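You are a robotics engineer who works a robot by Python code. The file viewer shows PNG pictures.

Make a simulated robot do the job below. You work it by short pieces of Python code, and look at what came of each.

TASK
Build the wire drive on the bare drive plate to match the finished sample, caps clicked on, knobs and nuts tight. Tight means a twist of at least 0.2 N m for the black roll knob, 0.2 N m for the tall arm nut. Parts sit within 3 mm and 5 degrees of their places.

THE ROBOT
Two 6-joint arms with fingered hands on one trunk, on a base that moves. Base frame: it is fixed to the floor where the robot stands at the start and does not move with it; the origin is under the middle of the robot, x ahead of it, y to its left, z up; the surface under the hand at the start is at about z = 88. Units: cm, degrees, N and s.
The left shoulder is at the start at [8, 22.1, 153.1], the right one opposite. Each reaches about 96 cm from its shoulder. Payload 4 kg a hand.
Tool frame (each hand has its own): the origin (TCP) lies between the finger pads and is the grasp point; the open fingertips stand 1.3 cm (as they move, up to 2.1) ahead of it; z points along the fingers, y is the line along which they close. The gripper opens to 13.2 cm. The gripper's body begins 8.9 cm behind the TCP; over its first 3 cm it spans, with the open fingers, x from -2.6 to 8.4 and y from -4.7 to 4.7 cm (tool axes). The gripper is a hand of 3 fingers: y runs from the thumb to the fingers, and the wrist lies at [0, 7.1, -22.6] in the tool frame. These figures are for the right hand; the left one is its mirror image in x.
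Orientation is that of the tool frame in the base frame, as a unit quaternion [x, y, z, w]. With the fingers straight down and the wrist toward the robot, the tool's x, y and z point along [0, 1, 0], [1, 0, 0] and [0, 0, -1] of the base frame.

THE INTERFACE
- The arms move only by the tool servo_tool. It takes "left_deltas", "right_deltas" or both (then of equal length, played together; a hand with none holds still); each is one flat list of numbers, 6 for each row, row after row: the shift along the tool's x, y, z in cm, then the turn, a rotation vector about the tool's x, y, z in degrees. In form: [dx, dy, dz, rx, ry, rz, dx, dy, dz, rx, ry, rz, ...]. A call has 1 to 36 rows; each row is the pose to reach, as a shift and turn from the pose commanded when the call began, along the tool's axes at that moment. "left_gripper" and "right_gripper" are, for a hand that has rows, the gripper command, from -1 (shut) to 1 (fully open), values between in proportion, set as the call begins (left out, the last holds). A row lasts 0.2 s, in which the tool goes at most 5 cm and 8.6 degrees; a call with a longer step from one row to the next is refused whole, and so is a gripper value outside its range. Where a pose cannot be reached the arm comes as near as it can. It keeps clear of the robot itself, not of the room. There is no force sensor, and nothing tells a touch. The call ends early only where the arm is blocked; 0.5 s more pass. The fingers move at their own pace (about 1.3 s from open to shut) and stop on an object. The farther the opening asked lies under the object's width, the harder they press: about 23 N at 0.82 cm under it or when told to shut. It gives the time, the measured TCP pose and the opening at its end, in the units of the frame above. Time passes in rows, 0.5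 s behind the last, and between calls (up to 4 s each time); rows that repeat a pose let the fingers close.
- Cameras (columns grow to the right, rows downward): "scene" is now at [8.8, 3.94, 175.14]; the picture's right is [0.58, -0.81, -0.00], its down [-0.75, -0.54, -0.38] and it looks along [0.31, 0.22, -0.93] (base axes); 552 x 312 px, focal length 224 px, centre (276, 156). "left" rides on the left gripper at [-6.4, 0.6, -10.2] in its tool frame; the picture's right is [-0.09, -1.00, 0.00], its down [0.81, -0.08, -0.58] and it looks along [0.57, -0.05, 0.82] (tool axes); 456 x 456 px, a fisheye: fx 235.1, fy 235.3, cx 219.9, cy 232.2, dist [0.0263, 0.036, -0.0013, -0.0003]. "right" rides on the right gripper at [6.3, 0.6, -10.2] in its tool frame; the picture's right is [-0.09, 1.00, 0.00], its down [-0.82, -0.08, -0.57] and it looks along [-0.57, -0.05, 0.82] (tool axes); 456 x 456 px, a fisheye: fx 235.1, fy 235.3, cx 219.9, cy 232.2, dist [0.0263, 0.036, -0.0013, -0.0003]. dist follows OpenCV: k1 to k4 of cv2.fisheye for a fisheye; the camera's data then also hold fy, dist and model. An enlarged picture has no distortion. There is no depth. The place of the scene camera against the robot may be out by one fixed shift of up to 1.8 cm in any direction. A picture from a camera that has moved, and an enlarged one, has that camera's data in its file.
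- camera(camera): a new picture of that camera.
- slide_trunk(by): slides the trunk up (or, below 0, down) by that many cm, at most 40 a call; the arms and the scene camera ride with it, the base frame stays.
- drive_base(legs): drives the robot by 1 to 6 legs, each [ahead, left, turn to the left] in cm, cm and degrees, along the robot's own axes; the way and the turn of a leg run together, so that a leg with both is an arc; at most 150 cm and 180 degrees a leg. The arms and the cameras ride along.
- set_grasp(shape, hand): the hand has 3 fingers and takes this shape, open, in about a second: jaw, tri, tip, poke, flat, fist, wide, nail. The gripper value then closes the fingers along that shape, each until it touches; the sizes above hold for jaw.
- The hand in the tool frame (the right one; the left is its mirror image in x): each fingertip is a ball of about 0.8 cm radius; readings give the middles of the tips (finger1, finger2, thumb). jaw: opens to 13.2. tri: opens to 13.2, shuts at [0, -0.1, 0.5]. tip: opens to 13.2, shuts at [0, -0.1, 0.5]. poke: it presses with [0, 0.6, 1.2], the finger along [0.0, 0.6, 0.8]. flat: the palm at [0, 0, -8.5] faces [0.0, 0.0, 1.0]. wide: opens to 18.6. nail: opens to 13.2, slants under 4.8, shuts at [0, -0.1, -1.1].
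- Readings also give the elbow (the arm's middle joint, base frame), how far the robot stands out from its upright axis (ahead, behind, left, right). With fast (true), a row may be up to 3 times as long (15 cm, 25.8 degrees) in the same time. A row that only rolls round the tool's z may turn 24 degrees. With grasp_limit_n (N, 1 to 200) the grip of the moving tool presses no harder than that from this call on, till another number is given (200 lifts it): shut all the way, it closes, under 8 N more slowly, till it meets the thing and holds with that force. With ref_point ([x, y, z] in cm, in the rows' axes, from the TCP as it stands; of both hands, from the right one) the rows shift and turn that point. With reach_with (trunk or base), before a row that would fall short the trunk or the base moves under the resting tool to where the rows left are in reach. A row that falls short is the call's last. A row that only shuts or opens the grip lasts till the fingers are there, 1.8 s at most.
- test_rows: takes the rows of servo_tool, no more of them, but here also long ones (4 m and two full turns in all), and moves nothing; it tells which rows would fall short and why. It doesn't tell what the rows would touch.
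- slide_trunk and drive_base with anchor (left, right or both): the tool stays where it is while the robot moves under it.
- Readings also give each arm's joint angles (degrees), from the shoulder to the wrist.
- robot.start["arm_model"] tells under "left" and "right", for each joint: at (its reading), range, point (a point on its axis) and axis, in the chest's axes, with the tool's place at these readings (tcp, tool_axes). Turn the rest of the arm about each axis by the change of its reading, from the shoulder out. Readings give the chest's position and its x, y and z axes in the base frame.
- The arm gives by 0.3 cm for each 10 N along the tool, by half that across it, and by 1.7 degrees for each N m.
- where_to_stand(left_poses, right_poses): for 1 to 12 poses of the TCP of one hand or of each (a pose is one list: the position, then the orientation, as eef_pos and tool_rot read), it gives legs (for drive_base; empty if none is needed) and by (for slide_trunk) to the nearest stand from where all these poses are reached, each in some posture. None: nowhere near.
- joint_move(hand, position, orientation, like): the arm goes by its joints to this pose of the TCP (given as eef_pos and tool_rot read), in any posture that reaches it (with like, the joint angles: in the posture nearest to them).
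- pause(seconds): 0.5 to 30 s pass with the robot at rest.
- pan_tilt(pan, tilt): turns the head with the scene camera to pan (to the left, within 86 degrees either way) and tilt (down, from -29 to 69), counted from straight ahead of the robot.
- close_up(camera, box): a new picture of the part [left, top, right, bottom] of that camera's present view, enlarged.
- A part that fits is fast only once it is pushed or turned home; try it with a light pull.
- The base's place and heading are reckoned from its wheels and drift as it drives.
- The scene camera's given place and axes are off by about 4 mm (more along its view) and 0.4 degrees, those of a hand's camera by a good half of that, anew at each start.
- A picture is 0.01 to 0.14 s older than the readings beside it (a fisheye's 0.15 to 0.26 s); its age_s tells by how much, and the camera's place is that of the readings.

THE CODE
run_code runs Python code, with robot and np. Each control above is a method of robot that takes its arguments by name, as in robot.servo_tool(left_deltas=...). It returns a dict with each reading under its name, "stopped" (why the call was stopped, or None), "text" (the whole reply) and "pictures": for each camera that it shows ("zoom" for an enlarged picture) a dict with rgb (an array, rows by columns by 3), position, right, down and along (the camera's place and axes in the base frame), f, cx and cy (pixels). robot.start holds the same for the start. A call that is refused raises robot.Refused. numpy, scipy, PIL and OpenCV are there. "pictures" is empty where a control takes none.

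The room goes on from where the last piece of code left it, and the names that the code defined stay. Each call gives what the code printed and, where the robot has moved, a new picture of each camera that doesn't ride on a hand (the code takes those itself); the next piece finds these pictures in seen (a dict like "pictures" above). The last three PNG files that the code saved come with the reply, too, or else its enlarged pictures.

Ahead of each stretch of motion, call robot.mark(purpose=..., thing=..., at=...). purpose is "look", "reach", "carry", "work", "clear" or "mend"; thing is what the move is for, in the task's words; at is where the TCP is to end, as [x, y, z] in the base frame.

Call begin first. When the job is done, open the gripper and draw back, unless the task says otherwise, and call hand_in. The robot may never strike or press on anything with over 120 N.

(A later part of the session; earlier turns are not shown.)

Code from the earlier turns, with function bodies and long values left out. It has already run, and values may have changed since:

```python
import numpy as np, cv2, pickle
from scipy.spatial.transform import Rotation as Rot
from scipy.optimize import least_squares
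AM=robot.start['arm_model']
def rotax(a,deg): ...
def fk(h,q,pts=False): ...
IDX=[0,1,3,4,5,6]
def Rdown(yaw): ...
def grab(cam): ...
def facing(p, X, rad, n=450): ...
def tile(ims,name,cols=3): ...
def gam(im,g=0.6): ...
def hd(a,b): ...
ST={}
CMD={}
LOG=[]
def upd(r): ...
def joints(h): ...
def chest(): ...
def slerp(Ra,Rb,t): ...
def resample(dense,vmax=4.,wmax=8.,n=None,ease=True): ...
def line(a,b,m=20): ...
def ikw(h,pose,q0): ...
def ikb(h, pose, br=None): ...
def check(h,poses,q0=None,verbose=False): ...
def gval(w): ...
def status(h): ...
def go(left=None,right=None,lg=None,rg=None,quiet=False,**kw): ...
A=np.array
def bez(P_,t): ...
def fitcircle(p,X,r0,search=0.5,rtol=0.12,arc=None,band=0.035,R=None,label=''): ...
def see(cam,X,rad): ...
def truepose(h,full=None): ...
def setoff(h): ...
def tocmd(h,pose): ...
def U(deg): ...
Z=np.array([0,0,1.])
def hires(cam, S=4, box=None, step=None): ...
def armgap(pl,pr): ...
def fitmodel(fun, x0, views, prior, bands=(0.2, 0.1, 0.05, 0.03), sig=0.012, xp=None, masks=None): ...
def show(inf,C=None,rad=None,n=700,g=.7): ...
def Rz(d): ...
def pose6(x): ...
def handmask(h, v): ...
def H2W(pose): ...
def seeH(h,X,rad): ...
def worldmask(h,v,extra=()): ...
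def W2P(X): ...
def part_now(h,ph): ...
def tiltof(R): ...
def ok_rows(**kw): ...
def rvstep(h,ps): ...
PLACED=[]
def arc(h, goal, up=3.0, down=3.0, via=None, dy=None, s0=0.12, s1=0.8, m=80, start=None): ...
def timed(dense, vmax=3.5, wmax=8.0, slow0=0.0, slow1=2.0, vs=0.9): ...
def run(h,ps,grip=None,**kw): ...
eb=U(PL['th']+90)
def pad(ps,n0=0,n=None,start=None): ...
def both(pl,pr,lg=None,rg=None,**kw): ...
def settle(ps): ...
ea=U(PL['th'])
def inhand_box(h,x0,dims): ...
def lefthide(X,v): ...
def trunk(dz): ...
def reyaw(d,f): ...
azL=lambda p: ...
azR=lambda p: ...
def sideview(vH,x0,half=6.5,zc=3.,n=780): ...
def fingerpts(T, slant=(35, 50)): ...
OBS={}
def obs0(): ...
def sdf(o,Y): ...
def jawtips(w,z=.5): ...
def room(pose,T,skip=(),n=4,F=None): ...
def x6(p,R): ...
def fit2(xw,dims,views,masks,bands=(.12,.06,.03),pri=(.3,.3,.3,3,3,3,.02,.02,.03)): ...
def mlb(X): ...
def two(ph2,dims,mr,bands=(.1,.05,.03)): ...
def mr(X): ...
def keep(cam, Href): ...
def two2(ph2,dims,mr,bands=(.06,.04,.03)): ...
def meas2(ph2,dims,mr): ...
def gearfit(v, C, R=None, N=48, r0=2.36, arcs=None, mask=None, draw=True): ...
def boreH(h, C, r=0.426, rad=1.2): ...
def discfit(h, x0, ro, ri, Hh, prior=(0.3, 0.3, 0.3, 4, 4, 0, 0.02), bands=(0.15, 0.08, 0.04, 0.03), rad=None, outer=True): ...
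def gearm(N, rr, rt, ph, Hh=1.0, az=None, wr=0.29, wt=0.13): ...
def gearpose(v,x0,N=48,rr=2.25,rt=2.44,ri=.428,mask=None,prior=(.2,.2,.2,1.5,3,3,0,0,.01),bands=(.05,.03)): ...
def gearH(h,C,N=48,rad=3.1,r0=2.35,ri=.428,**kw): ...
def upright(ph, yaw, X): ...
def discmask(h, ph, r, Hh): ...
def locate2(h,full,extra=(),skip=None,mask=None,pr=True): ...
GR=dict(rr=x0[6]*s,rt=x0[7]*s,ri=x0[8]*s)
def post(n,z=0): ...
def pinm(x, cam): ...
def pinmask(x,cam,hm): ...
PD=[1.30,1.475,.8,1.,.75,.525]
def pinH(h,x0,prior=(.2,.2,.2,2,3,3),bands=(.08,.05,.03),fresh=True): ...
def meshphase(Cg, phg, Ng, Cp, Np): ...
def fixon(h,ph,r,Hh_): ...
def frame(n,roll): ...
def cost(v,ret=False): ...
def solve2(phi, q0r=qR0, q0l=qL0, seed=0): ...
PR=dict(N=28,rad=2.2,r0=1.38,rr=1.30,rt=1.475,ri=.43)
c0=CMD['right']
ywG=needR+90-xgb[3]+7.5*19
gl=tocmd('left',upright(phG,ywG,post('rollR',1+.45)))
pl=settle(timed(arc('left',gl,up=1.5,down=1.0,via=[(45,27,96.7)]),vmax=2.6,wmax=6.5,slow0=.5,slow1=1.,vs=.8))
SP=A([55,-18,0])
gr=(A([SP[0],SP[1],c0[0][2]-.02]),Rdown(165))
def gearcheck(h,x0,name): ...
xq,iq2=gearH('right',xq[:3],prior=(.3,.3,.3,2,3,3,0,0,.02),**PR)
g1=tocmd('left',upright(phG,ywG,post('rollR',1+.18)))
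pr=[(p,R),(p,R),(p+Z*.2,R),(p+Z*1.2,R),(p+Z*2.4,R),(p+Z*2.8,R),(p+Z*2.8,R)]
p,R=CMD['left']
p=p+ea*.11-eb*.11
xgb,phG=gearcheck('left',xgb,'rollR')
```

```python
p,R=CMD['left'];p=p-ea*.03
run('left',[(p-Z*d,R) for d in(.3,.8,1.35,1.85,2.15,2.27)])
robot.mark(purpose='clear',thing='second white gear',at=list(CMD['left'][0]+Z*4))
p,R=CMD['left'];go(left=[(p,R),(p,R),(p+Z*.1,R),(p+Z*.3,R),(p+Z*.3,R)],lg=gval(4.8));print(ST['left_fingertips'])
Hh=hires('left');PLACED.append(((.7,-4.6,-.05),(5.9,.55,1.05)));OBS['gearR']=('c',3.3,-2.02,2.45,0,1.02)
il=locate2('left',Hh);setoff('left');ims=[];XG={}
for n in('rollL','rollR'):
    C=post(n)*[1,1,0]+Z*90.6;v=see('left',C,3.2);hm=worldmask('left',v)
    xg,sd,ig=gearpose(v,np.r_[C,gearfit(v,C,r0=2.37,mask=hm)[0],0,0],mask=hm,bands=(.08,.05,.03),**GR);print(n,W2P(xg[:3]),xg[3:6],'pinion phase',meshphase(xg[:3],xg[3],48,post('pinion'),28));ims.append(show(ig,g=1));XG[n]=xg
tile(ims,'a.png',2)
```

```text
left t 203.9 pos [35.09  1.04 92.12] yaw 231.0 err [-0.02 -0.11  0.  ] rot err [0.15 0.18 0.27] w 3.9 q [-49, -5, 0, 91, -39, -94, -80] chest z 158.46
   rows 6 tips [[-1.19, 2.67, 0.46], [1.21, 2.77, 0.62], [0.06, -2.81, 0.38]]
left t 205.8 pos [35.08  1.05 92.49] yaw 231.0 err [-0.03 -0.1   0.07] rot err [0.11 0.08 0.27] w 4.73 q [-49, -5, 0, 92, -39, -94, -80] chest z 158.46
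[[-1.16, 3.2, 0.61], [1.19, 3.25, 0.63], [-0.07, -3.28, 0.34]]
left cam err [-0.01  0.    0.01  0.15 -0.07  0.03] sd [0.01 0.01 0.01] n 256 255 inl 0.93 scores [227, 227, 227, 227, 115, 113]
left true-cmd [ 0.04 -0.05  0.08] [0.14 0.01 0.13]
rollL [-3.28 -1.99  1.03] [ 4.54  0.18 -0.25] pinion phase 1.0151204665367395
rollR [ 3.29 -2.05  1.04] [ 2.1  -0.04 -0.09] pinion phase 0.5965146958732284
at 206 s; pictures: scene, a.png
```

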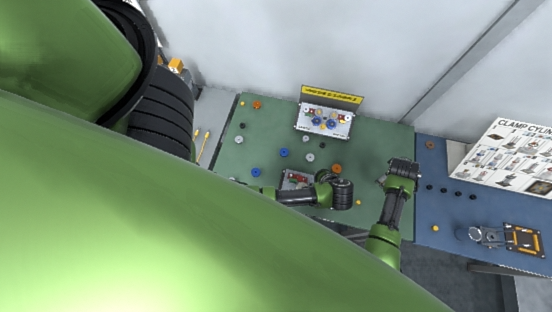

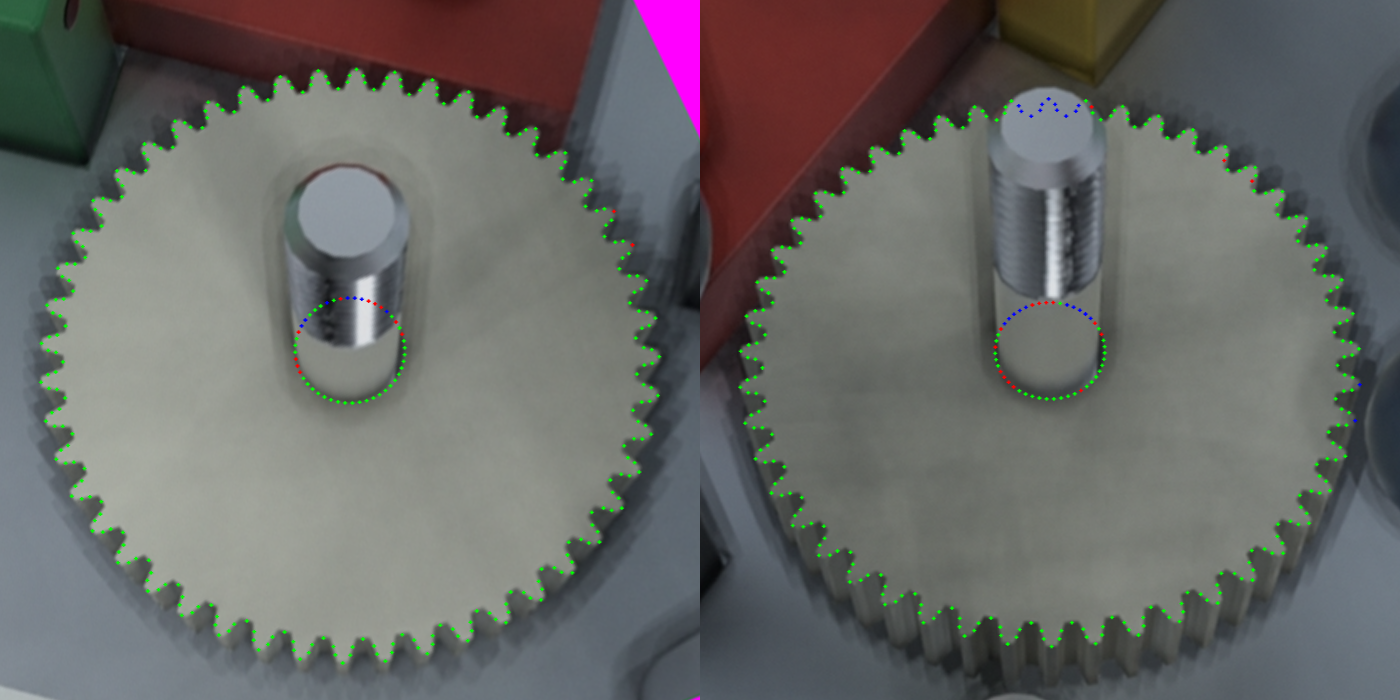

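```python
seen_=set()
for l in LOG:
    for h in('left','right'):
        T=l.get(h+'_fingertips')
        if T and min(t[2] for t in T)<0.1:
            k=(h,l[h+'_width'])
            if k not in seen_: seen_.add(k);print(l['clock'],h,l[h+'_width'],T,l[h+'_eef_pos'])
robot.mark(purpose='mend',thing='brass pinion',at=[55,-18,90])
r=robot.set_grasp(shape='nail',hand='right');upd(r);print(ST['right_fingertips'],ST['right_width']);status('right')
grab('right');setoff('right');pT,RT=H2W(truepose('right'))
xq,iq=gearH('right',(0,.24,-2.85),prior=(.3,.3,.3,2,.2,.2,0,0,.02),**PR);Cp=pT+RT@xq[:3];print(Cp)
```

```text
43.8 left 0.0 [[-1.14, 0.15, 0.32], [1.24, 0.03, 0.27], [0.0, -0.21, 0.08]] [35.09, 11.54, 94.7]
75.6 left 3.61 [[-1.21, 2.56, -1.21], [1.15, 2.49, -1.19], [0.0, -2.44, -1.33]] [34.1, 24.31, 91.72]
76.1 left 3.53 [[-1.26, 2.47, -1.14], [1.2, 2.46, -1.1], [0.06, -2.66, -1.19]] [34.11, 24.3, 91.73]
77.9 left 3.59 [[-1.26, 2.47, -1.14], [1.2, 2.46, -1.1], [-0.03, -2.6, -1.32]] [34.11, 24.26, 87.77]
79.1 left 2.27 [[-1.21, 1.77, -1.03], [1.23, 1.83, -1.04], [0.0, -2.03, -1.34]] [34.19, 24.21, 87.78]
80.5 left 2.21 [[-1.21, 1.77, -1.03], [1.23, 1.83, -1.04], [0.05, -2.06, -1.21]] [33.96, 24.22, 88.9]
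85.6 left 0.88 [[-1.23, 1.27, -1.06], [1.09, 1.26, -1.13], [0.0, -1.41, -1.28]] [35.09, 11.43, 89.43]
87.2 left 3.65 [[-1.18, 2.58, -1.05], [1.17, 2.63, -1.07], [-0.04, -2.78, -1.17]] [35.08, 11.45, 89.47]
88.6 left 6.29 [[-1.23, 3.97, 0.05], [1.26, 3.98, -0.13], [0.06, -4.04, -0.32]] [36.79, 12.02, 90.54]
[[1.22, 7.23, 0.58], [-1.14, 7.2, 0.59], [0.0, -7.26, 0.54]] 13.14
right t 206.7 pos [ 54.87 -18.06  92.95] yaw 165.0 err [-0.13 -0.06  0.24] rot err [-0.18 -0.14  0.05] w 13.14 q [-8, 4, 0, 83, -20, -50, -149] chest z 158.46
right true-cmd [-0.18  0.06  0.1 ] [-0.18 -0.3   0.06]
[-0.11  0.3  -2.91  6.06  0.03 -0.04  1.3   1.48  0.44] [0.02 0.   0.03 0.12 0.19 0.19 0.   0.   0.  ]
[ 54.52 -17.97  89.9 ]
at 207 s; pictures: scene, 1222_zoom.png
```

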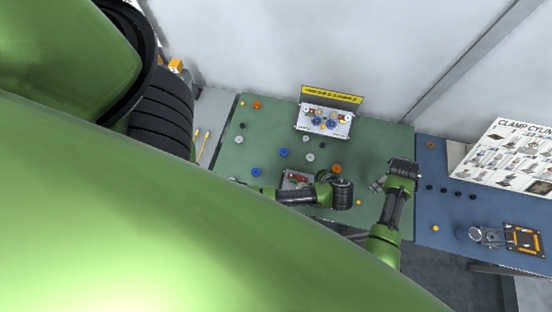

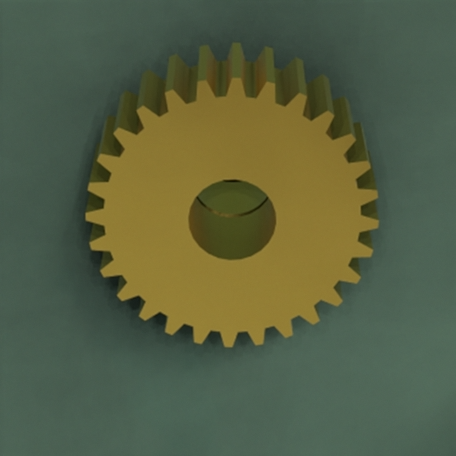

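```python
g=tocmd('right',(Cp+Z*.9-U(165)*.05,Rdown(165)))
pr=pad(settle(timed(line(CMD['right'],g),vs=.45,slow1=3)),n0=2,start=CMD['right'])
p,R=CMD['left'];pl=[(p+Z*z,R) for z in(.5,1.4,2.6,3.8,4.8,5.4,5.6)]
both(pl,pr,rg=gval(3.4));print(ST['right_fingertips'])
grab('right');setoff('right');v=seeH('right',(0,0,0),4)
pR,RR=truepose('right');grab('left');vl=see('left',pR,3.6)
tile([gam(facing(v,A([0,0,0.]),3.8,800),.6),gam(facing(vl,pR,3.6,800),.6)],'a.png')
```

```text
rows 9 gap 5.1 margins 14 23
left t 208.8 pos [34.98  0.99 97.99] yaw 231.0 err [-0.13 -0.16 -0.03] rot err [0.15 0.18 0.27] w 4.73 q [-49, -5, 0, 102, -39, -101, -86] chest z 158.46
right t 208.8 pos [ 54.58 -18.1   90.84] yaw 165.2 err [-0.17 -0.05  0.13] rot err [ 0.16 -0.18  0.27] w 3.37 q [-8, 4, 0, 79, -20, -47, -148] chest z 158.46
[[1.15, 2.45, -1.03], [-1.16, 2.6, -1.13], [0.06, -2.45, -1.26]]
right true-cmd [-0.28  0.11  0.06] [ 0.08 -0.19  0.14]
at 209 s; pictures: scene, a.png
```

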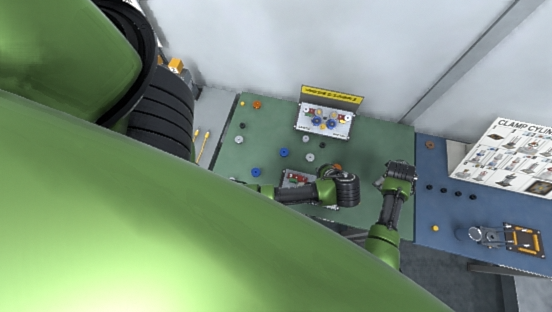

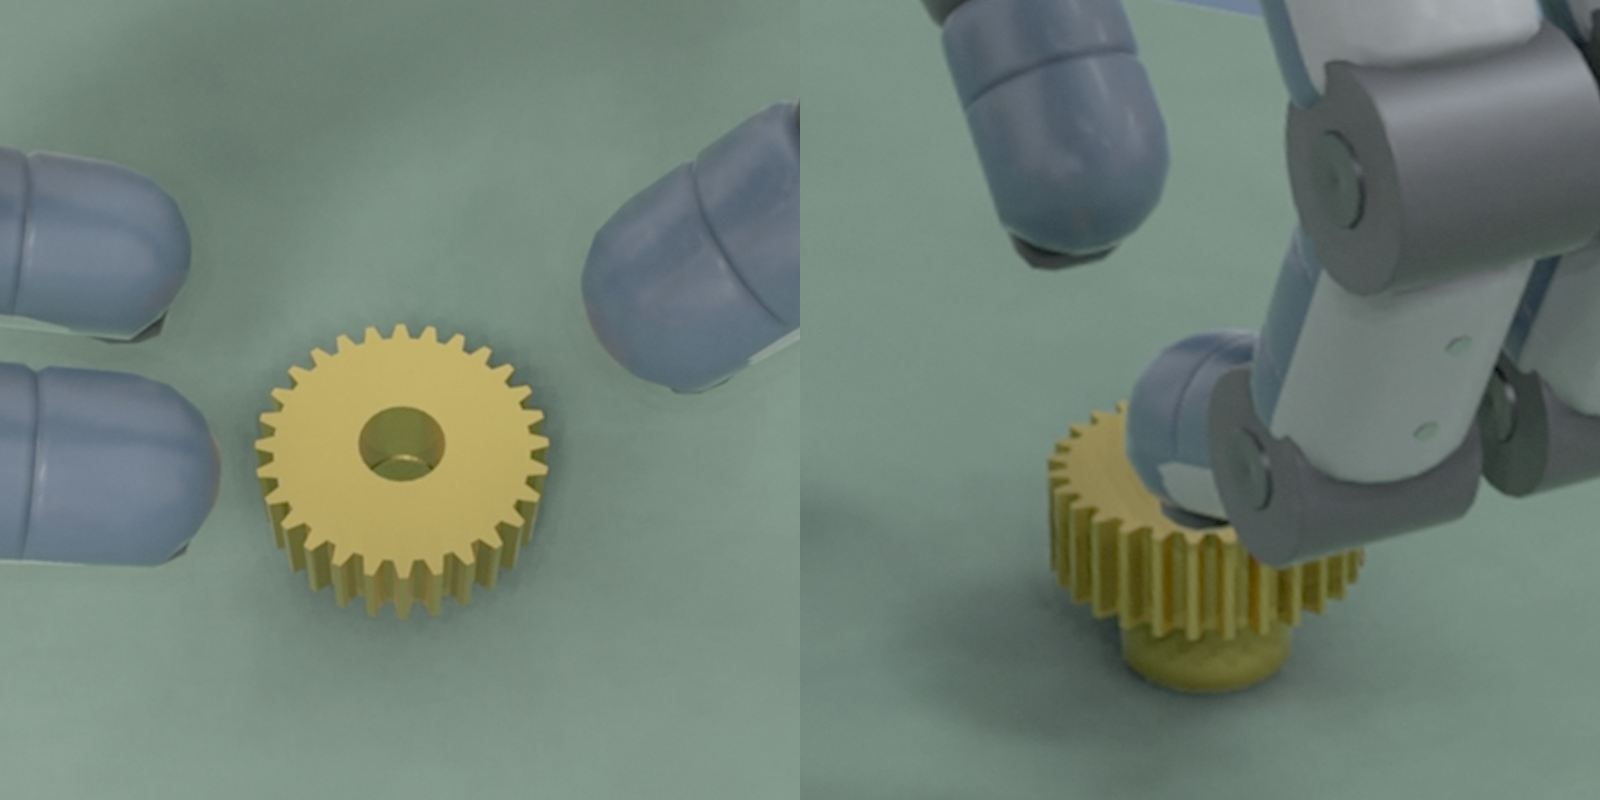

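```python
def fing(x,yb,sb,sgn,sl,dirs,nail_in,nail_s,w=.38):
    # ball at (x, sgn*yb, sb); dirs=-1: the hand lies toward -s
    a=np.radians(sl);d=A([0,sgn*np.cos(a),dirs*np.sin(a)]);c=A([x,sgn*yb,sb])
    P=[np.r_[c+d*t,.73+.03*t] for t in np.linspace(0,2.3,8)]
    t0=c+A([0,-sgn*nail_in,-dirs*nail_s])
    P+=[np.r_[t0+d*t+[u,0,0]+A([0,0,dirs*.05+dirs*.12*t]),.06] for t in np.linspace(0,1.2,7) for u in np.linspace(-w,w,5)]
    return P
def hand_nail(depth,op,dirs):
    s0=0 if dirs<0 else 1;sb=s0+dirs*(1.05-depth)
    return np.array(fing(-1.2,1.41+op,sb,1,12,dirs,.47,1.05)+fing(1.2,1.41+op,sb,1,12,dirs,.47,1.05)+fing(0,1.47+op,sb+dirs*.1,-1,45,dirs,.2,1.15))
def hand_jaw(depth,op,dirs):
    s0=0 if dirs<0 else 1;sb=s0-dirs*depth
    return np.array(fing(-1.2,1.55+op,sb,1,35,dirs,.15,1.05)+fing(1.2,1.55+op,sb,1,35,dirs,.15,1.05)+fing(0,1.92+op,sb+dirs*.08,-1,55,dirs,-.15,1.1))
def clr(G_,R_,phi):
    Q=R_[:,:3]@Rz(phi).T;return (np.linalg.norm(G_[:,None,:3]-Q[None],axis=-1)-G_[:,None,3]-R_[None,:,3]).min()
for name,gf,rf in(('nail.35/jaw.4',lambda o:hand_nail(.35,o,-1),lambda o:hand_jaw(.4,o,1)),('nail.35/jaw.3',lambda o:hand_nail(.35,o,-1),lambda o:hand_jaw(.3,o,1)),('nail/nail',lambda o:hand_nail(.35,o,-1),lambda o:hand_nail(.35,o,1)),('jaw.15/jaw.2',lambda o:hand_jaw(.15,o,-1),lambda o:hand_jaw(.2,o,1)),('jaw.35/nail',lambda o:hand_jaw(.35,o,-1),lambda o:hand_nail(.35,o,1))):
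    print(name,[(phi,round(min(clr(gf(a),rf(b),phi) for a,b in((0,0),(0,.3),(.3,0))),2)) for phi in range(0,181,10)])
```

```text
nail.35/jaw.4 [(0, np.float64(-0.49)), (10, np.float64(-0.47)), (20, np.float64(-0.46)), (30, np.float64(-0.36)), (40, np.float64(-0.11)), (50, np.float64(-0.24)), (60, np.float64(-0.43)), (70, np.float64(-0.46)), (80, np.float64(-0.49)), (90, np.float64(-0.49)), (100, np.float64(-0.45)), (110, np.float64(-0.27)), (120, np.float64(-0.4)), (130, np.float64(-0.42)), (140, np.float64(-0.46)), (150, np.float64(-0.46)), (160, np.float64(-0.42)), (170, np.float64(-0.18)), (180, np.float64(0.08))]
nail.35/jaw.3 [(0, np.float64(-0.39)), (10, np.float64(-0.38)), (20, np.float64(-0.37)), (30, np.float64(-0.29)), (40, np.float64(-0.06)), (50, np.float64(-0.17)), (60, np.float64(-0.34)), (70, np.float64(-0.37)), (80, np.float64(-0.39)), (90, np.float64(-0.39)), (100, np.float64(-0.36)), (110, np.float64(-0.19)), (120, np.float64(-0.3)), (130, np.float64(-0.33)), (140, np.float64(-0.36)), (150, np.float64(-0.36)), (160, np.float64(-0.33)), (170, np.float64(-0.11)), (180, np.float64(0.12))]
nail/nail [(0, np.float64(0.28)), (10, np.float64(0.28)), (20, np.float64(0.28)), (30, np.float64(0.29)), (40, np.float64(0.31)), (50, np.float64(0.43)), (60, np.float64(0.41)), (70, np.float64(0.35)), (80, np.float64(0.28)), (90, np.float64(0.29)), (100, np.float64(0.28)), (110, np.float64(0.28)), (120, np.float64(0.28)), (130, np.float64(0.28)), (140, np.float64(0.28)), (150, np.float64(0.28)), (160, np.float64(0.3)), (170, np.float64(0.34)), (180, np.float64(0.48))]
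jaw.15/jaw.2 [(0, np.float64(-0.81)), (10, np.float64(-0.77)), (20, np.float64(-0.57)), (30, np.float64(-0.32)), (40, np.float64(-0.2)), (50, np.float64(-0.56)), (60, np.float64(-0.71)), (70, np.float64(-0.78)), (80, np.float64(-0.79)), (90, np.float64(-0.64)), (100, np.float64(-0.4)), (110, np.float64(-0.16)), (120, np.float64(-0.41)), (130, np.float64(-0.74)), (140, np.float64(-0.74)), (150, np.float64(-0.74)), (160, np.float64(-0.74)), (170, np.float64(-0.35)), (180, np.float64(-0.05))]
jaw.35/nail [(0, np.float64(-0.44)), (10, np.float64(-0.43)), (20, np.float64(-0.42)), (30, np.float64(-0.32)), (40, np.float64(-0.09)), (50, np.float64(-0.2)), (60, np.float64(-0.39)), (70, np.float64(-0.42)), (80, np.float64(-0.44)), (90, np.float64(-0.44)), (100, np.float64(-0.41)), (110, np.float64(-0.23)), (120, np.float64(-0.35)), (130, np.float64(-0.38)), (140, np.float64(-0.41)), (150, np.float64(-0.41)), (160, np.float64(-0.37)), (170, np.float64(-0.15)), (180, np.float64(0.1))]
at 209 s; pictures: none, as the robot has not moved
```

```python
xq,iq=gearH('right',(0,.05,-.9),prior=(.3,.3,.3,2,.2,.2,0,0,.02),**PR);pT,RT=H2W(truepose('right'));Cp=pT+RT@xq[:3]
g=tocmd('right',(Cp-Z*.44-U(165)*.1,Rdown(165)))
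ps=settle(timed(line(CMD['right'],g),vs=.45,slow1=3));run('right',ps)
grab('right');xq,iq=gearH('right',(0,.1,.44),prior=(.3,.3,.3,2,.2,.2,0,0,.02),**PR)
pR,RR=truepose('right');grab('left');vl=see('left',pR,3.)
tile([show(iq,g=.7,rad=2.8,n=800),gam(facing(vl,pR,2.8,800),.6)],'a.png')
```

```text
[ 0.   -0.02 -0.81  6.17 -0.02 -0.01  1.3   1.48  0.44] [0.02 0.   0.03 0.13 0.18 0.18 0.   0.   0.  ]
right t 209.9 pos [ 54.64 -18.11  89.57] yaw 165.2 err [-0.22 -0.04  0.12] rot err [-0.1  -0.33  0.35] w 3.38 q [-8, 5, 0, 76, -21, -45, -146] chest z 158.46
   rows 5 tips [[1.2, 2.54, -1.08], [-1.2, 2.52, -1.08], [0.02, -2.6, -1.19]]
[ 0.    0.14  0.35  6.11  0.01 -0.05  1.3   1.48  0.44] [0.02 0.   0.03 0.13 0.18 0.18 0.   0.   0.  ]
at 210 s; pictures: scene, a.png
```

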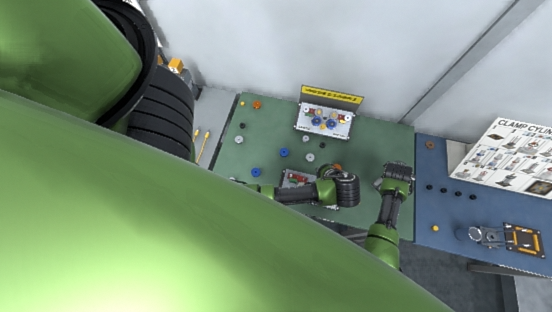

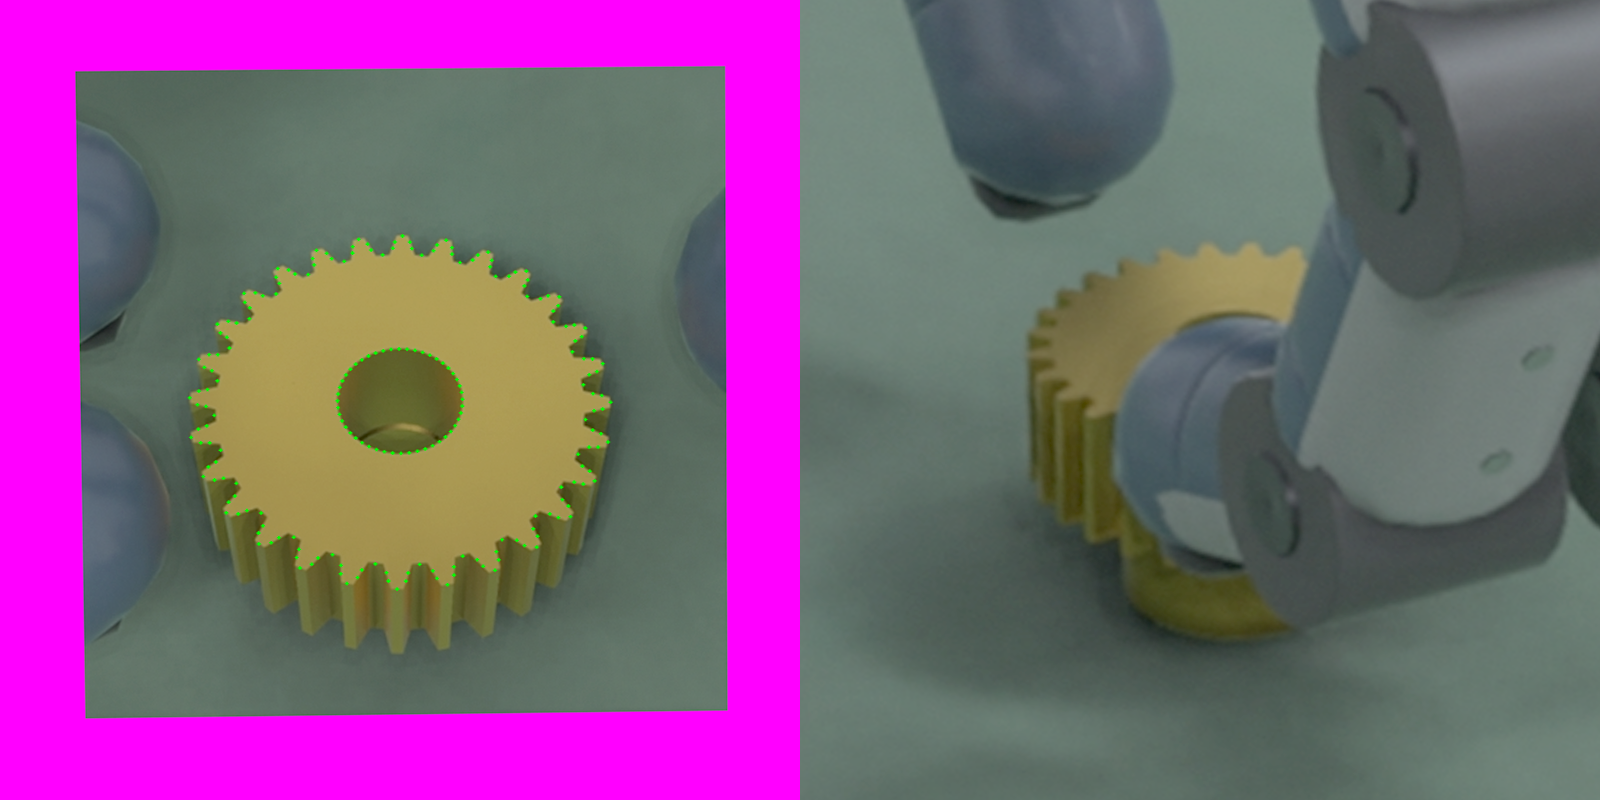

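```python
p,R=CMD['right'];g=(p-Z*.11,R)
go(right=[g]*8,rg=-1,grasp_limit_n=5);print(ST['right_fingertips'])
grab('right');xq,iq=gearH('right',(0,.1,.46),prior=(.3,.3,.3,2,3,3,0,0,.02),**PR)
pR,RR=truepose('right');grab('left');vl=see('left',pR,3.)
tile([show(iq,g=.7,rad=2.2,n=800),gam(facing(vl,pR,2.8,800),.6)],'a.png')
```

```text
right t 212.1 pos [ 54.66 -18.06  89.39] yaw 165.2 err [-0.2   0.01  0.05] rot err [-0.03 -0.42  0.35] w 1.4 q [-8, 5, 0, 76, -21, -45, -146] chest z 158.46
[[1.25, 1.55, -0.96], [-1.15, 1.46, -1.03], [0.04, -1.61, -1.17]]
[ 0.02 -0.14  0.47  5.98  4.71  0.31  1.3   1.48  0.44] [0.04 0.01 0.05 0.2  0.67 0.55 0.   0.   0.  ]
at 212 s; pictures: scene, a.png
```

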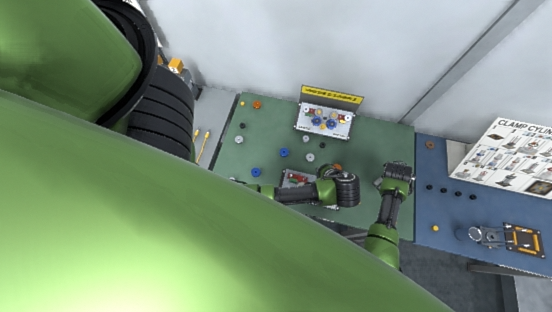

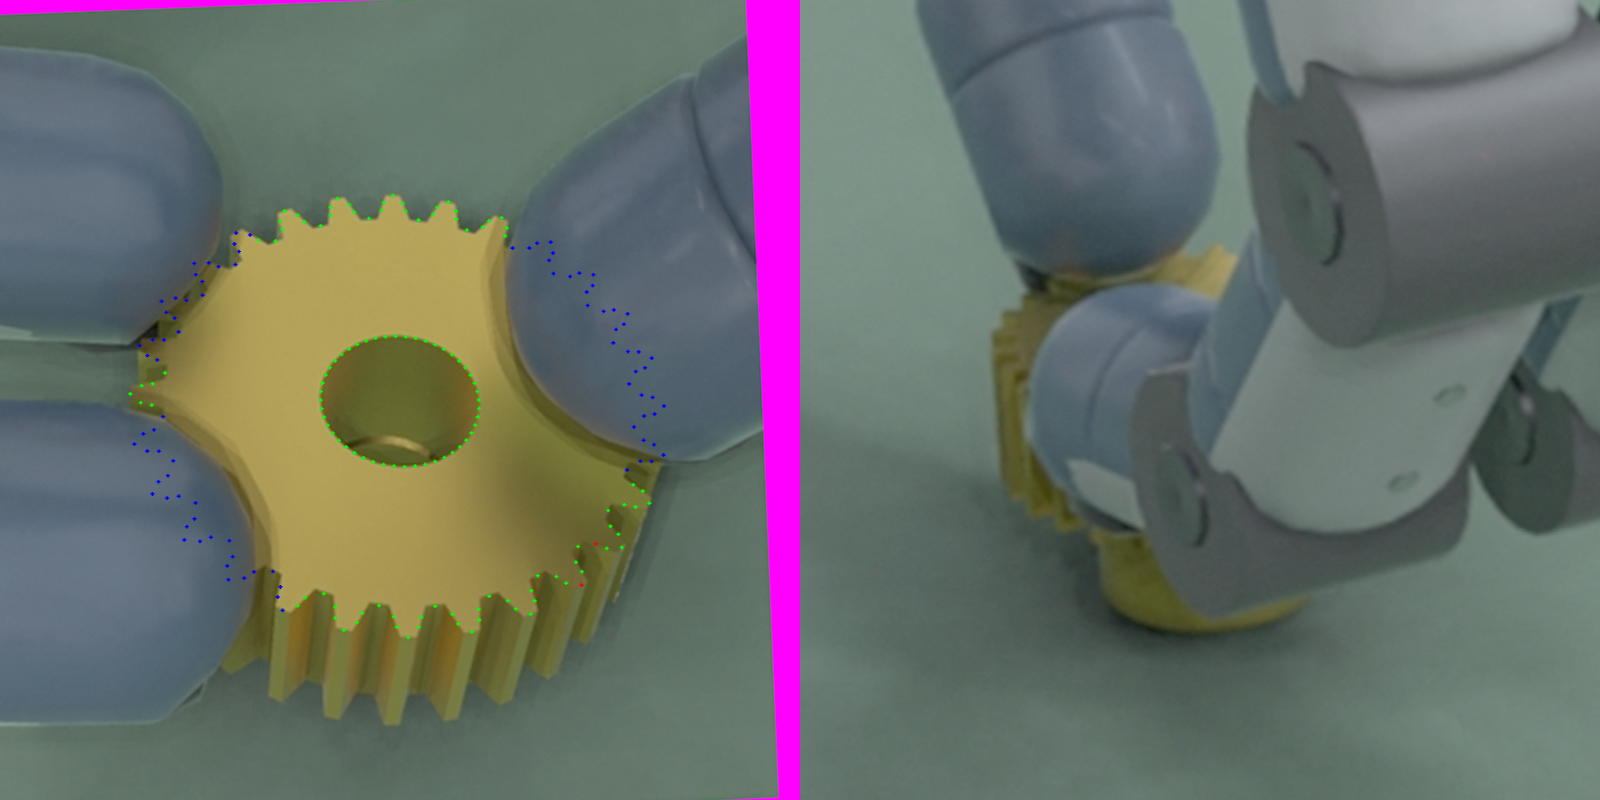

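```python
p,R=CMD['right'];run('right',[(p+Z*z,R) for z in(.2,.45,.6,.6,.6,.6)])
grab('right');xq,iq=gearH('right',xq[:3],prior=(.3,.3,.3,2,6,6,0,0,.02),**PR)
pR,RR=truepose('right');grab('left');vl=see('left',pR,3.)
tile([show(iq,g=.7,rad=2.2,n=800),gam(facing(vl,pR,2.8,800),.6)],'a.png')
```

```text
right t 213.4 pos [ 54.64 -18.1   89.97] yaw 165.2 err [-0.22 -0.03  0.03] rot err [ 0.06 -0.35  0.35] w 1.37 q [-8, 4, 0, 77, -21, -46, -147] chest z 158.45
   rows 6 tips [[1.25, 1.55, -0.96], [-1.15, 1.46, -1.03], [0.04, -1.61, -1.17]]
[ 0.03 -0.15  0.45  6.    5.17  0.6   1.3   1.48  0.44] [0.04 0.01 0.05 0.2  0.66 0.54 0.   0.   0.  ]
at 213 s; pictures: scene, a.png
```

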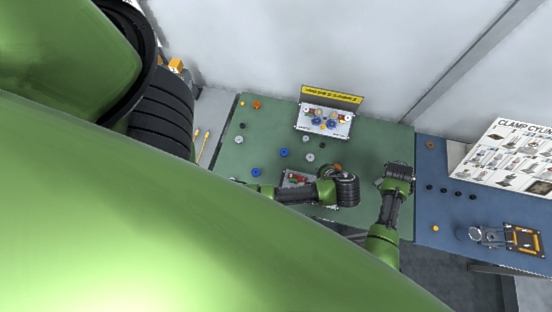

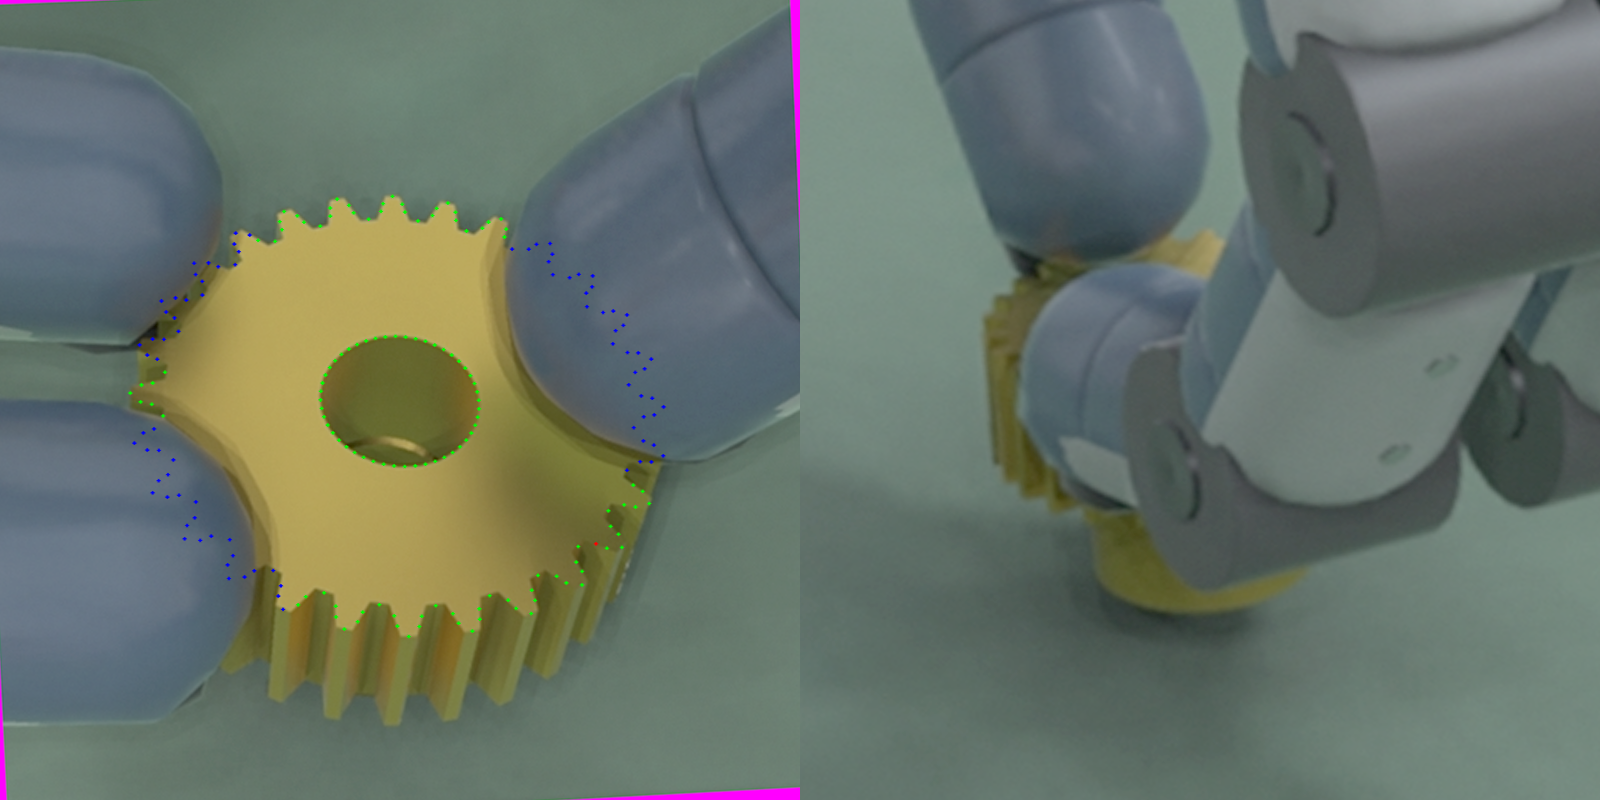

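```python
xq0=xq.copy();r=robot.pause(seconds=2);upd(r);print(ST['right_fingertips'])
grab('right');xq,iq=gearH('right',xq[:3],prior=(.3,.3,.3,2,6,6,0,0,.02),**PR);print(np.round(xq-xq0,3))
```

```text
[[1.25, 1.55, -0.96], [-1.15, 1.46, -1.03], [0.04, -1.61, -1.17]]
[ 0.03 -0.15  0.46  6.01  5.2   0.62  1.3   1.48  0.44] [0.04 0.01 0.05 0.2  0.66 0.54 0.   0.   0.  ]
[-0.    0.    0.01  0.    0.03  0.03  0.    0.   -0.  ]
at 215 s; pictures: scene, 1254_zoom.png
```

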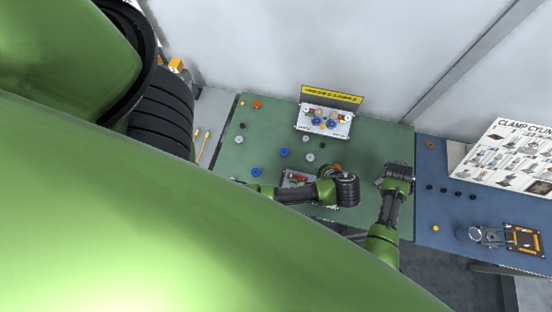

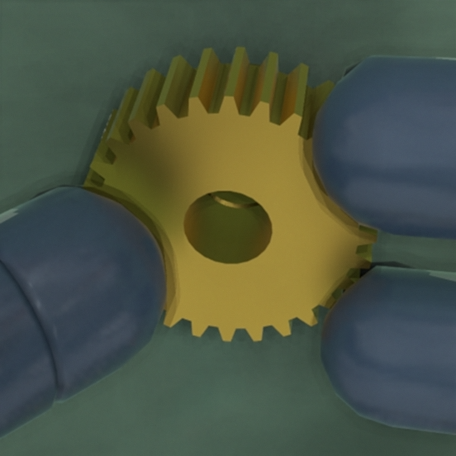

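```python
qr0=joints('right');ql0=joints('left');qlF=ikb('left',(post('pinion',1),Rdown(200)));print(qlF.round());ch=chest()
def solve3(phi,seed):
    rg=np.random.default_rng(seed);Rrel=rotax([0,0,1],phi)@np.diag([-1.,1,-1])
    r=np.array(AM['left']['range'])[IDX];lo=np.r_[r[:,0],r[:,0]]+12;hi=np.r_[r[:,1],r[:,1]]-12;hi[4]=hi[10]=-25;lo[2]=lo[8]=25
    y0=np.r_[qr0[IDX],(ql0[IDX]+qlF[IDX])/2]
    def f(y,w=.02):
        qr=np.zeros(7);ql=np.zeros(7);qr[IDX]=y[:6];ql[IDX]=y[6:]
        pr,Rr=fk('right',qr);pl,Rl=fk('left',ql);P=pr+ch
        low=[p+ch+R@A(v,float) for p,R,sx in((pr,Rr,1),(pl,Rl,-1)) for v in((sx*8.5,0,-11),(0,-6,-5),(0,6,-5),(0,7,-22.6))]
        return np.r_[pr-pl,Rot.from_matrix((Rr@Rrel).T@Rl).as_rotvec()*30,max(0,P[0]-54),max(0,40-P[0]),[max(0,(97 if i%4<3 else 103)-l[2]) for i,l in enumerate(low)],(P[2]-101)*w*5,(y-y0)*w]
    y=np.clip(np.r_[-2,15,60,55,-80,-125,0,0,85,40,-80,-90]+rg.normal(0,20,12),lo+1,hi-1)
    y=least_squares(f,y,bounds=(lo,hi),max_nfev=60).x;y=least_squares(f,y,bounds=(lo,hi),args=(.002,),max_nfev=20).x
    qr=np.zeros(7);ql=np.zeros(7);qr[IDX]=y[:6];ql[IDX]=y[6:]
    return np.linalg.norm(y-y0),np.abs(f(y)[:16]).max(),qr,ql
SOL={}
for phi in(50,-50):
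    L=sorted([solve3(phi,s) for s in range(4)],key=lambda l:l[0]+100*l[1]);c,e,qr,ql=L[0];SOL[phi]=L[0]
    pr,Rr=fk('right',qr);print(phi,round(c),round(e,2),qr.round(),ql.round(),'P',(pr+ch).round(),'n',Rr[:,2].round(2),'y',Rr[:,1].round(2),'yl',fk('left',ql)[1][:,1].round(2))
```

```text
[ -50.  -16.    0.  104.  -38.  -76. -104.]
50 136 0.0 [   7.  -10.    0.   83.   65.  -68. -136.] [ -4.  -4.   0.  85.  47. -91. -80.] P [ 40.  -3. 102.] n [-0.01  1.    0.08] y [-0.54 -0.07  0.84] yl [ 0.3  -0.07  0.95]
-50 128 0.0 [  13.   11.    0.   52.   60. -103. -133.] [-34. -21.   0. 107.  -7. -33. -69.] P [ 40.  -9. 104.] n [-0.3   0.89  0.35] y [-0.02 -0.37  0.93] yl [-0.74 -0.45  0.5 ]
at 215 s; pictures: none, as the robot has not moved
```

```python
def solve3(phi,seed):
    rg=np.random.default_rng(seed);Rrel=rotax([0,0,1],phi)@np.diag([-1.,1,-1])
    r=np.array(AM['left']['range'])[IDX];lo=np.r_[r[:,0],r[:,0]]+12;hi=np.r_[r[:,1],r[:,1]]-12;hi[4]=hi[10]=-25;lo[2]=lo[8]=25
    y0=np.r_[qr0[IDX],(ql0[IDX]+qlF[IDX])/2]
    def f(y,w=.02):
        qr=np.zeros(7);ql=np.zeros(7);qr[IDX]=y[:6];ql[IDX]=y[6:]
        pr,Rr=fk('right',qr);pl,Rl=fk('left',ql);P=pr+ch
        low=[p+ch+R@A(v,float) for p,R,sx in((pr,Rr,1),(pl,Rl,-1)) for v in((sx*8.5,0,-11),(0,-6,-5),(0,6,-5),(0,7,-22.6))]
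        return np.r_[pr-pl,Rot.from_matrix((Rr@Rrel).T@Rl).as_rotvec()*30,max(0,P[0]-54)+max(0,49-P[0]),max(0,P[1]+10),[max(0,(94.5 if i%4<3 else 101)-l[2]) for i,l in enumerate(low)],(P[2]-98)*w*12,(y-y0)*w]
    y=np.clip(np.r_[-2,15,60,55,-80,-125,0,0,85,40,-80,-90]+rg.normal(0,20,12),lo+1,hi-1)
    y=least_squares(f,y,bounds=(lo,hi),max_nfev=60).x;y=least_squares(f,y,bounds=(lo,hi),args=(.002,),max_nfev=20).x
    qr=np.zeros(7);ql=np.zeros(7);qr[IDX]=y[:6];ql[IDX]=y[6:]
    return np.linalg.norm(y-y0),np.abs(f(y)[:16]).max(),qr,ql
for phi in(50,-50):
    L=sorted([solve3(phi,s) for s in range(4)],key=lambda l:l[0]+100*l[1]);c,e,qr,ql=L[0];SOL[phi]=L[0]
    pr,Rr=fk('right',qr);print(phi,round(c),round(e,2),qr.round(),ql.round(),'P',(pr+ch).round(),'n',Rr[:,2].round(2),'y',Rr[:,1].round(2),'yl',fk('left',ql)[1][:,1].round(2))
```

```text
50 145 0.0 [  16.   10.    0.   55.   65.  -75. -148.] [-13.  12.   0.  61.  49. -78. -78.] P [ 49. -10. 100.] n [-0.05  1.    0.08] y [-0.53 -0.1   0.84] yl [ 0.3  -0.06  0.95]
-50 146 0.0 [  15.   26.    0.   28.   55.  -94. -119.] [ -19.    2.    0.   81.   36.  -49. -107.] P [ 49. -11. 101.] n [-0.03  0.97  0.24] y [ 0.24 -0.23  0.94] yl [-0.59 -0.21  0.78]
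at 215 s; pictures: none, as the robot has not moved
```

```python
c,e,qr,ql=SOL[50];a=fk('right',qr);HR=(a[0]+ch,a[1]);b=fk('left',ql);HL=(b[0]+ch,b[1])
pre=(HL[0]-HL[1][:,2]*3.2,HL[1]);qpre,ok=ikw('left',pre,ql)
def smooth(d,n):
    s=(1-np.cos(np.linspace(0,np.pi,n+1)[1:]))/2*.55+np.linspace(0,1,n+1)[1:]*.45
    out=[]
    for t in s*(len(d)-1):
        i=min(int(t),len(d)-2);f=t-i;out.append((d[i][0]*(1-f)+d[i+1][0]*f,slerp(d[i][1],d[i+1][1],f)))
    return out
def mixpath(h,a,b,qb,pts,m=80,s0=0.):
    # orientation from a joint blend, position along a curve
    qa=joints(h);Ra=fk(h,qa)[1];Rb=fk(h,qb)[1];Ea=a[1]@Ra.T;Eb=b[1]@Rb.T;out=[]
    for t in np.linspace(0,1,m+1):
        s=np.clip((t-s0)/(1-s0),0,1);out.append((bez([a[0]]+pts+[b[0]],t),slerp(Ea,Eb,s)@fk(h,qa+(qb-qa)*s)[1]))
    return out
dr=mixpath('right',CMD['right'],HR,qr,[CMD['right'][0]+Z*7,HR[0]-HR[1][:,2]*4],s0=.05)
dl=mixpath('left',CMD['left'],pre,qpre,[A([41,4,101.5]),pre[0]-pre[1][:,2]*6])
pr=smooth(dr,20)+[HR];pl=smooth(dl,20)+[pre]
print(rvstep('right',pr),rvstep('left',pl),check('right',pr)[0],check('left',pl)[0])
for a,b in list(zip(pl,pr))[::2]:
    lowl=min((a[0]+a[1]@A(v,float))[2] for v in((-8.5,0,-11),(0,-6,-4),(0,6,-4),(0,0,0)));lowr=min((b[0]+b[1]@A(v,float))[2] for v in((8.5,0,-11),(0,-6,-4),(0,6,-4),(0,0,2)))
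    print(a[0].round(1),b[0].round(1),round(lowl,1),round(lowr,1),armgap(a,b),room(a,jawtips(3.4,-1.1),n=1))
print(ok_rows(left=pl,right=pr))
```

```text
(np.float64(1.04), np.float64(7.09)) (np.float64(1.22), np.float64(6.81)) 21.883894564639746 11.057463618795879
[35.6  1.4 98.3] [ 54.8 -18.1  90.5] 98.3 88.5 (np.float64(6.9), 3, 2) [(5.16, 'rollR')]
[36.9  1.8 98.9] [ 54.7 -18.   91.9] 98.9 89.9 (np.float64(9.2), 3, 2) [(5.75, 'apinR')]
[38.6  2.  99.6] [ 54.3 -17.6  93.5] 99.6 91.6 (np.float64(13.1), 3, 2) [(6.2, 'apinR')]
[ 40.8   1.8 100.2] [ 53.6 -17.   95.2] 100.2 93.4 (np.float64(14.7), 5, 5) [(6.82, 'apinR')]
[ 43.    1.  100.5] [ 52.6 -16.1  96.8] 100.0 95.2 (np.float64(12.8), 5, 5) [(7.58, 'apinR')]
[ 45.1  -0.2 100.7] [ 51.4 -14.9  98. ] 98.7 96.6 (np.float64(11.2), 5, 5) [(8.5, 'apinR')]
[ 46.8  -1.8 100.6] [ 50.4 -13.6  98.9] 97.5 96.1 (np.float64(7.4), 6, 6) [(8.4, 'studR')]
[ 47.9  -3.5 100.5] [ 49.6 -12.3  99.5] 96.4 95.6 (np.float64(4.0), 6, 6) [(8.22, 'studR')]
[ 48.5  -5.1 100.4] [ 49.2 -11.2  99.8] 95.6 95.1 (np.float64(1.1), 6, 6) [(7.27, 'studR')]
[ 48.8  -6.4 100.3] [ 49.  -10.3  99.9] 95.0 94.7 (np.float64(-1.0), 6, 6) [(6.25, 'studR')]
[ 48.8  -6.8 100.2] [ 49. -10. 100.] 94.9 94.5 (np.float64(-1.8), 6, 6) [(5.93, 'studR')]
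True
at 215 s; pictures: scene
```

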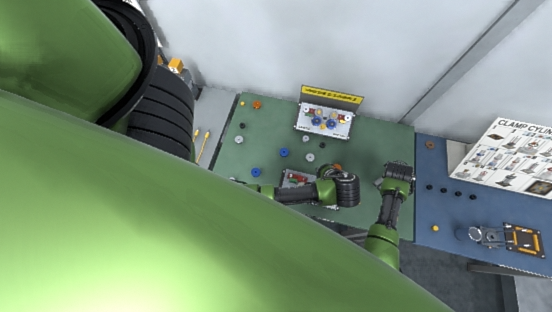

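```python
robot.mark(purpose='mend',thing='brass pinion (turn it over from hand to hand)',at=list(HR[0]))
r=robot.set_grasp(shape='nail',hand='left');upd(r)
r=go(left=pl,right=pr,lg=gval(3.3));print(r['stopped'],ST['left_fingertips'],ST['right_fingertips'])
grab('right');grab('left')
xq,iq=gearH('right',xq[:3],prior=(.3,.3,.3,2,6,6,0,0,.02),**PR)
pR,RR=H2W(truepose('right'));Pp=pR+RR@xq[:3];Rp=RR@pose6(xq[:6])[1]
pL,RL=H2W(truepose('left'));print('pinion teeth face in left H',(Pp-pL)@RL,'axis',-Rp[:,2]@RL)
vL=seeH('left',(0,0,-2),4.5)
tile([show(iq,g=.7,rad=3,n=800),gam(facing(vL,A([0,0,-2.]),4.3,800),.6)],'a.png')
```

```text
left t 220.9 pos [ 49.04  -6.82 100.13] yaw 348.4 err [ 0.21 -0.01 -0.1 ] rot err [-0.05  0.1  -0.07] w 3.28 q [-9, 10, 0, 63, 48, -81, -80] chest z 158.53
right t 220.9 pos [ 48.76 -10.04 100.01] yaw 190.2 err [-0.24 -0.04  0.05] rot err [-0.04 -0.29  0.  ] w 1.36 q [16, 10, 0, 55, 65, -75, -149] chest z 158.53
None [[-1.18, 2.47, -1.0], [1.14, 2.36, -1.22], [0.0, -2.54, -1.23]] [[1.19, 1.65, -1.02], [-1.15, 1.46, -1.03], [0.04, -1.61, -1.17]]
[-0.06 -0.14  0.55 12.16  4.79  0.87  1.3   1.48  0.43] [0.07 0.01 0.1  0.37 1.25 1.1  0.   0.   0.01]
pinion teeth face in left H [ 0.3  -0.1  -3.55] axis [0.07 0.04 1.  ]
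at 221 s; pictures: scene, a.png
```

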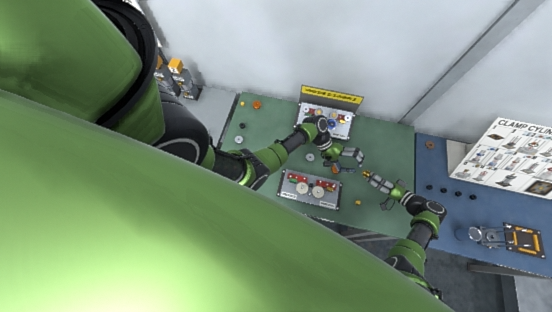

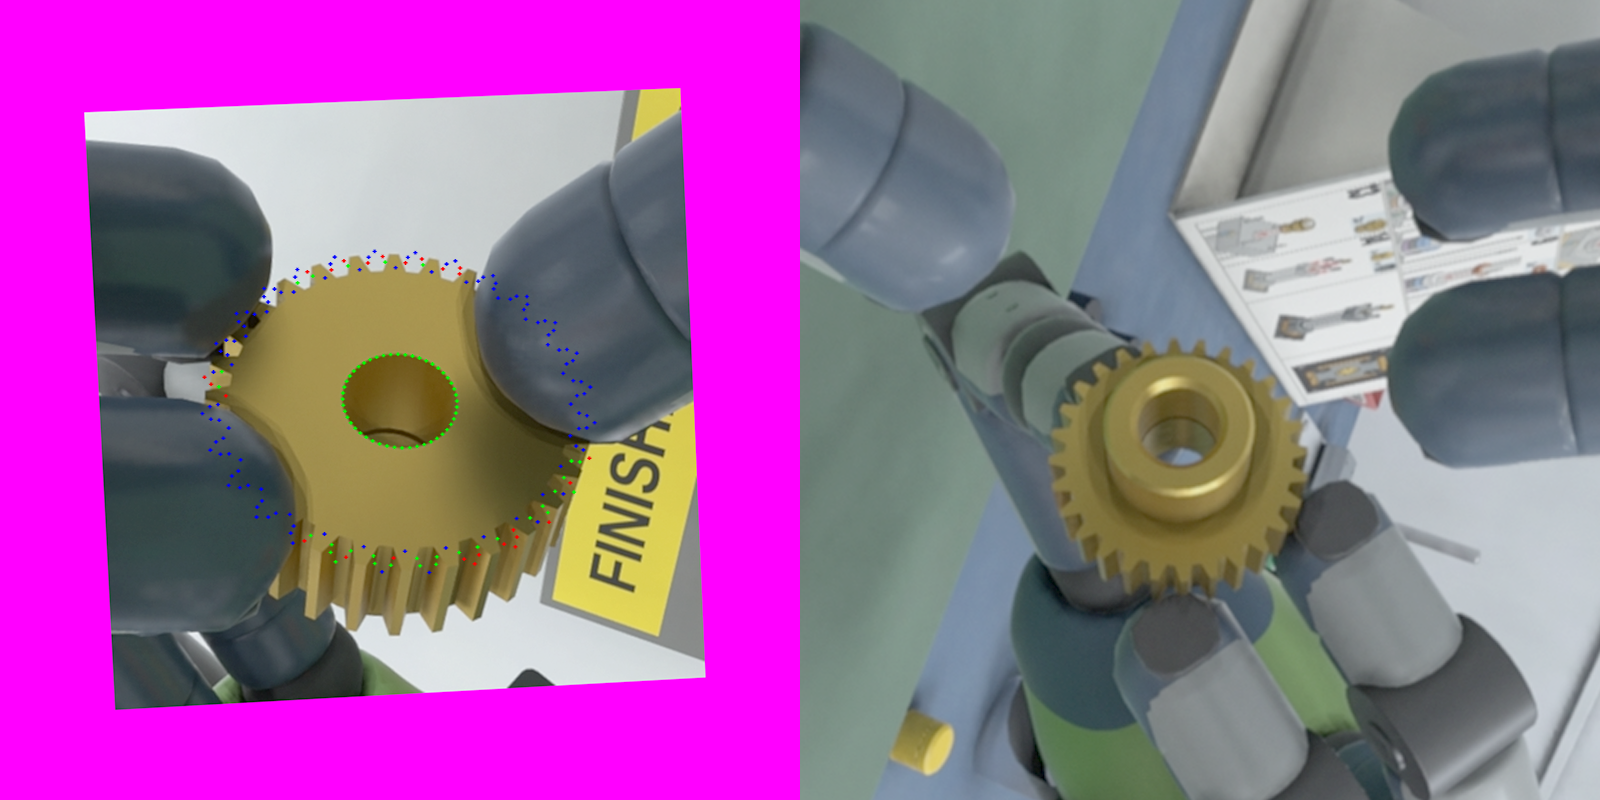

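```python
def pinH2(h,x0,prior=(.3,.3,.3,2,4,4),search=.45):
    x0=np.r_[x0[:6]].astype(float);v=seeH(h,x0[:3]+Z*.2,2.3);hm=handmask(h,v);p,R=pose6(x0)
    f=fitcircle(v,p+R[:,2],.525,search,.06,R=R);x0[:3]=f['C']-R[:,2];best=None
    for ph in np.arange(0,12.8,3.2):
        xx=np.r_[x0,PD];xx[3]=ph
        x,sd,inf=fitmodel(lambda x,k:pinm(x,v['position']),xx,[v],np.r_[prior,[0]*6],bands=(.08,.05,.03,.03),masks=[pinmask(xx,v['position'],hm)])
        sc=(inf[0]['w']*(np.abs(inf[0]['e'])<.015)).sum()
        if best is None or sc>best[0]: best=(sc,x,sd,inf[0])
    sc,x,sd,i=best;print('pinion in H',x[:6],sd[:6],'score',round(sc));return x[:6],i
xp,ip=pinH2('left',[.37,-.06,-2.55,0,-2.3,4])
tile([show(ip,g=.7,n=800)],'a.png')
```

```text
pinion in H [ 0.22 -0.23 -2.95  8.31 -1.66  5.27] [0.02 0.   0.04 0.14 0.31 0.29] score 204
at 221 s; pictures: a.png
```

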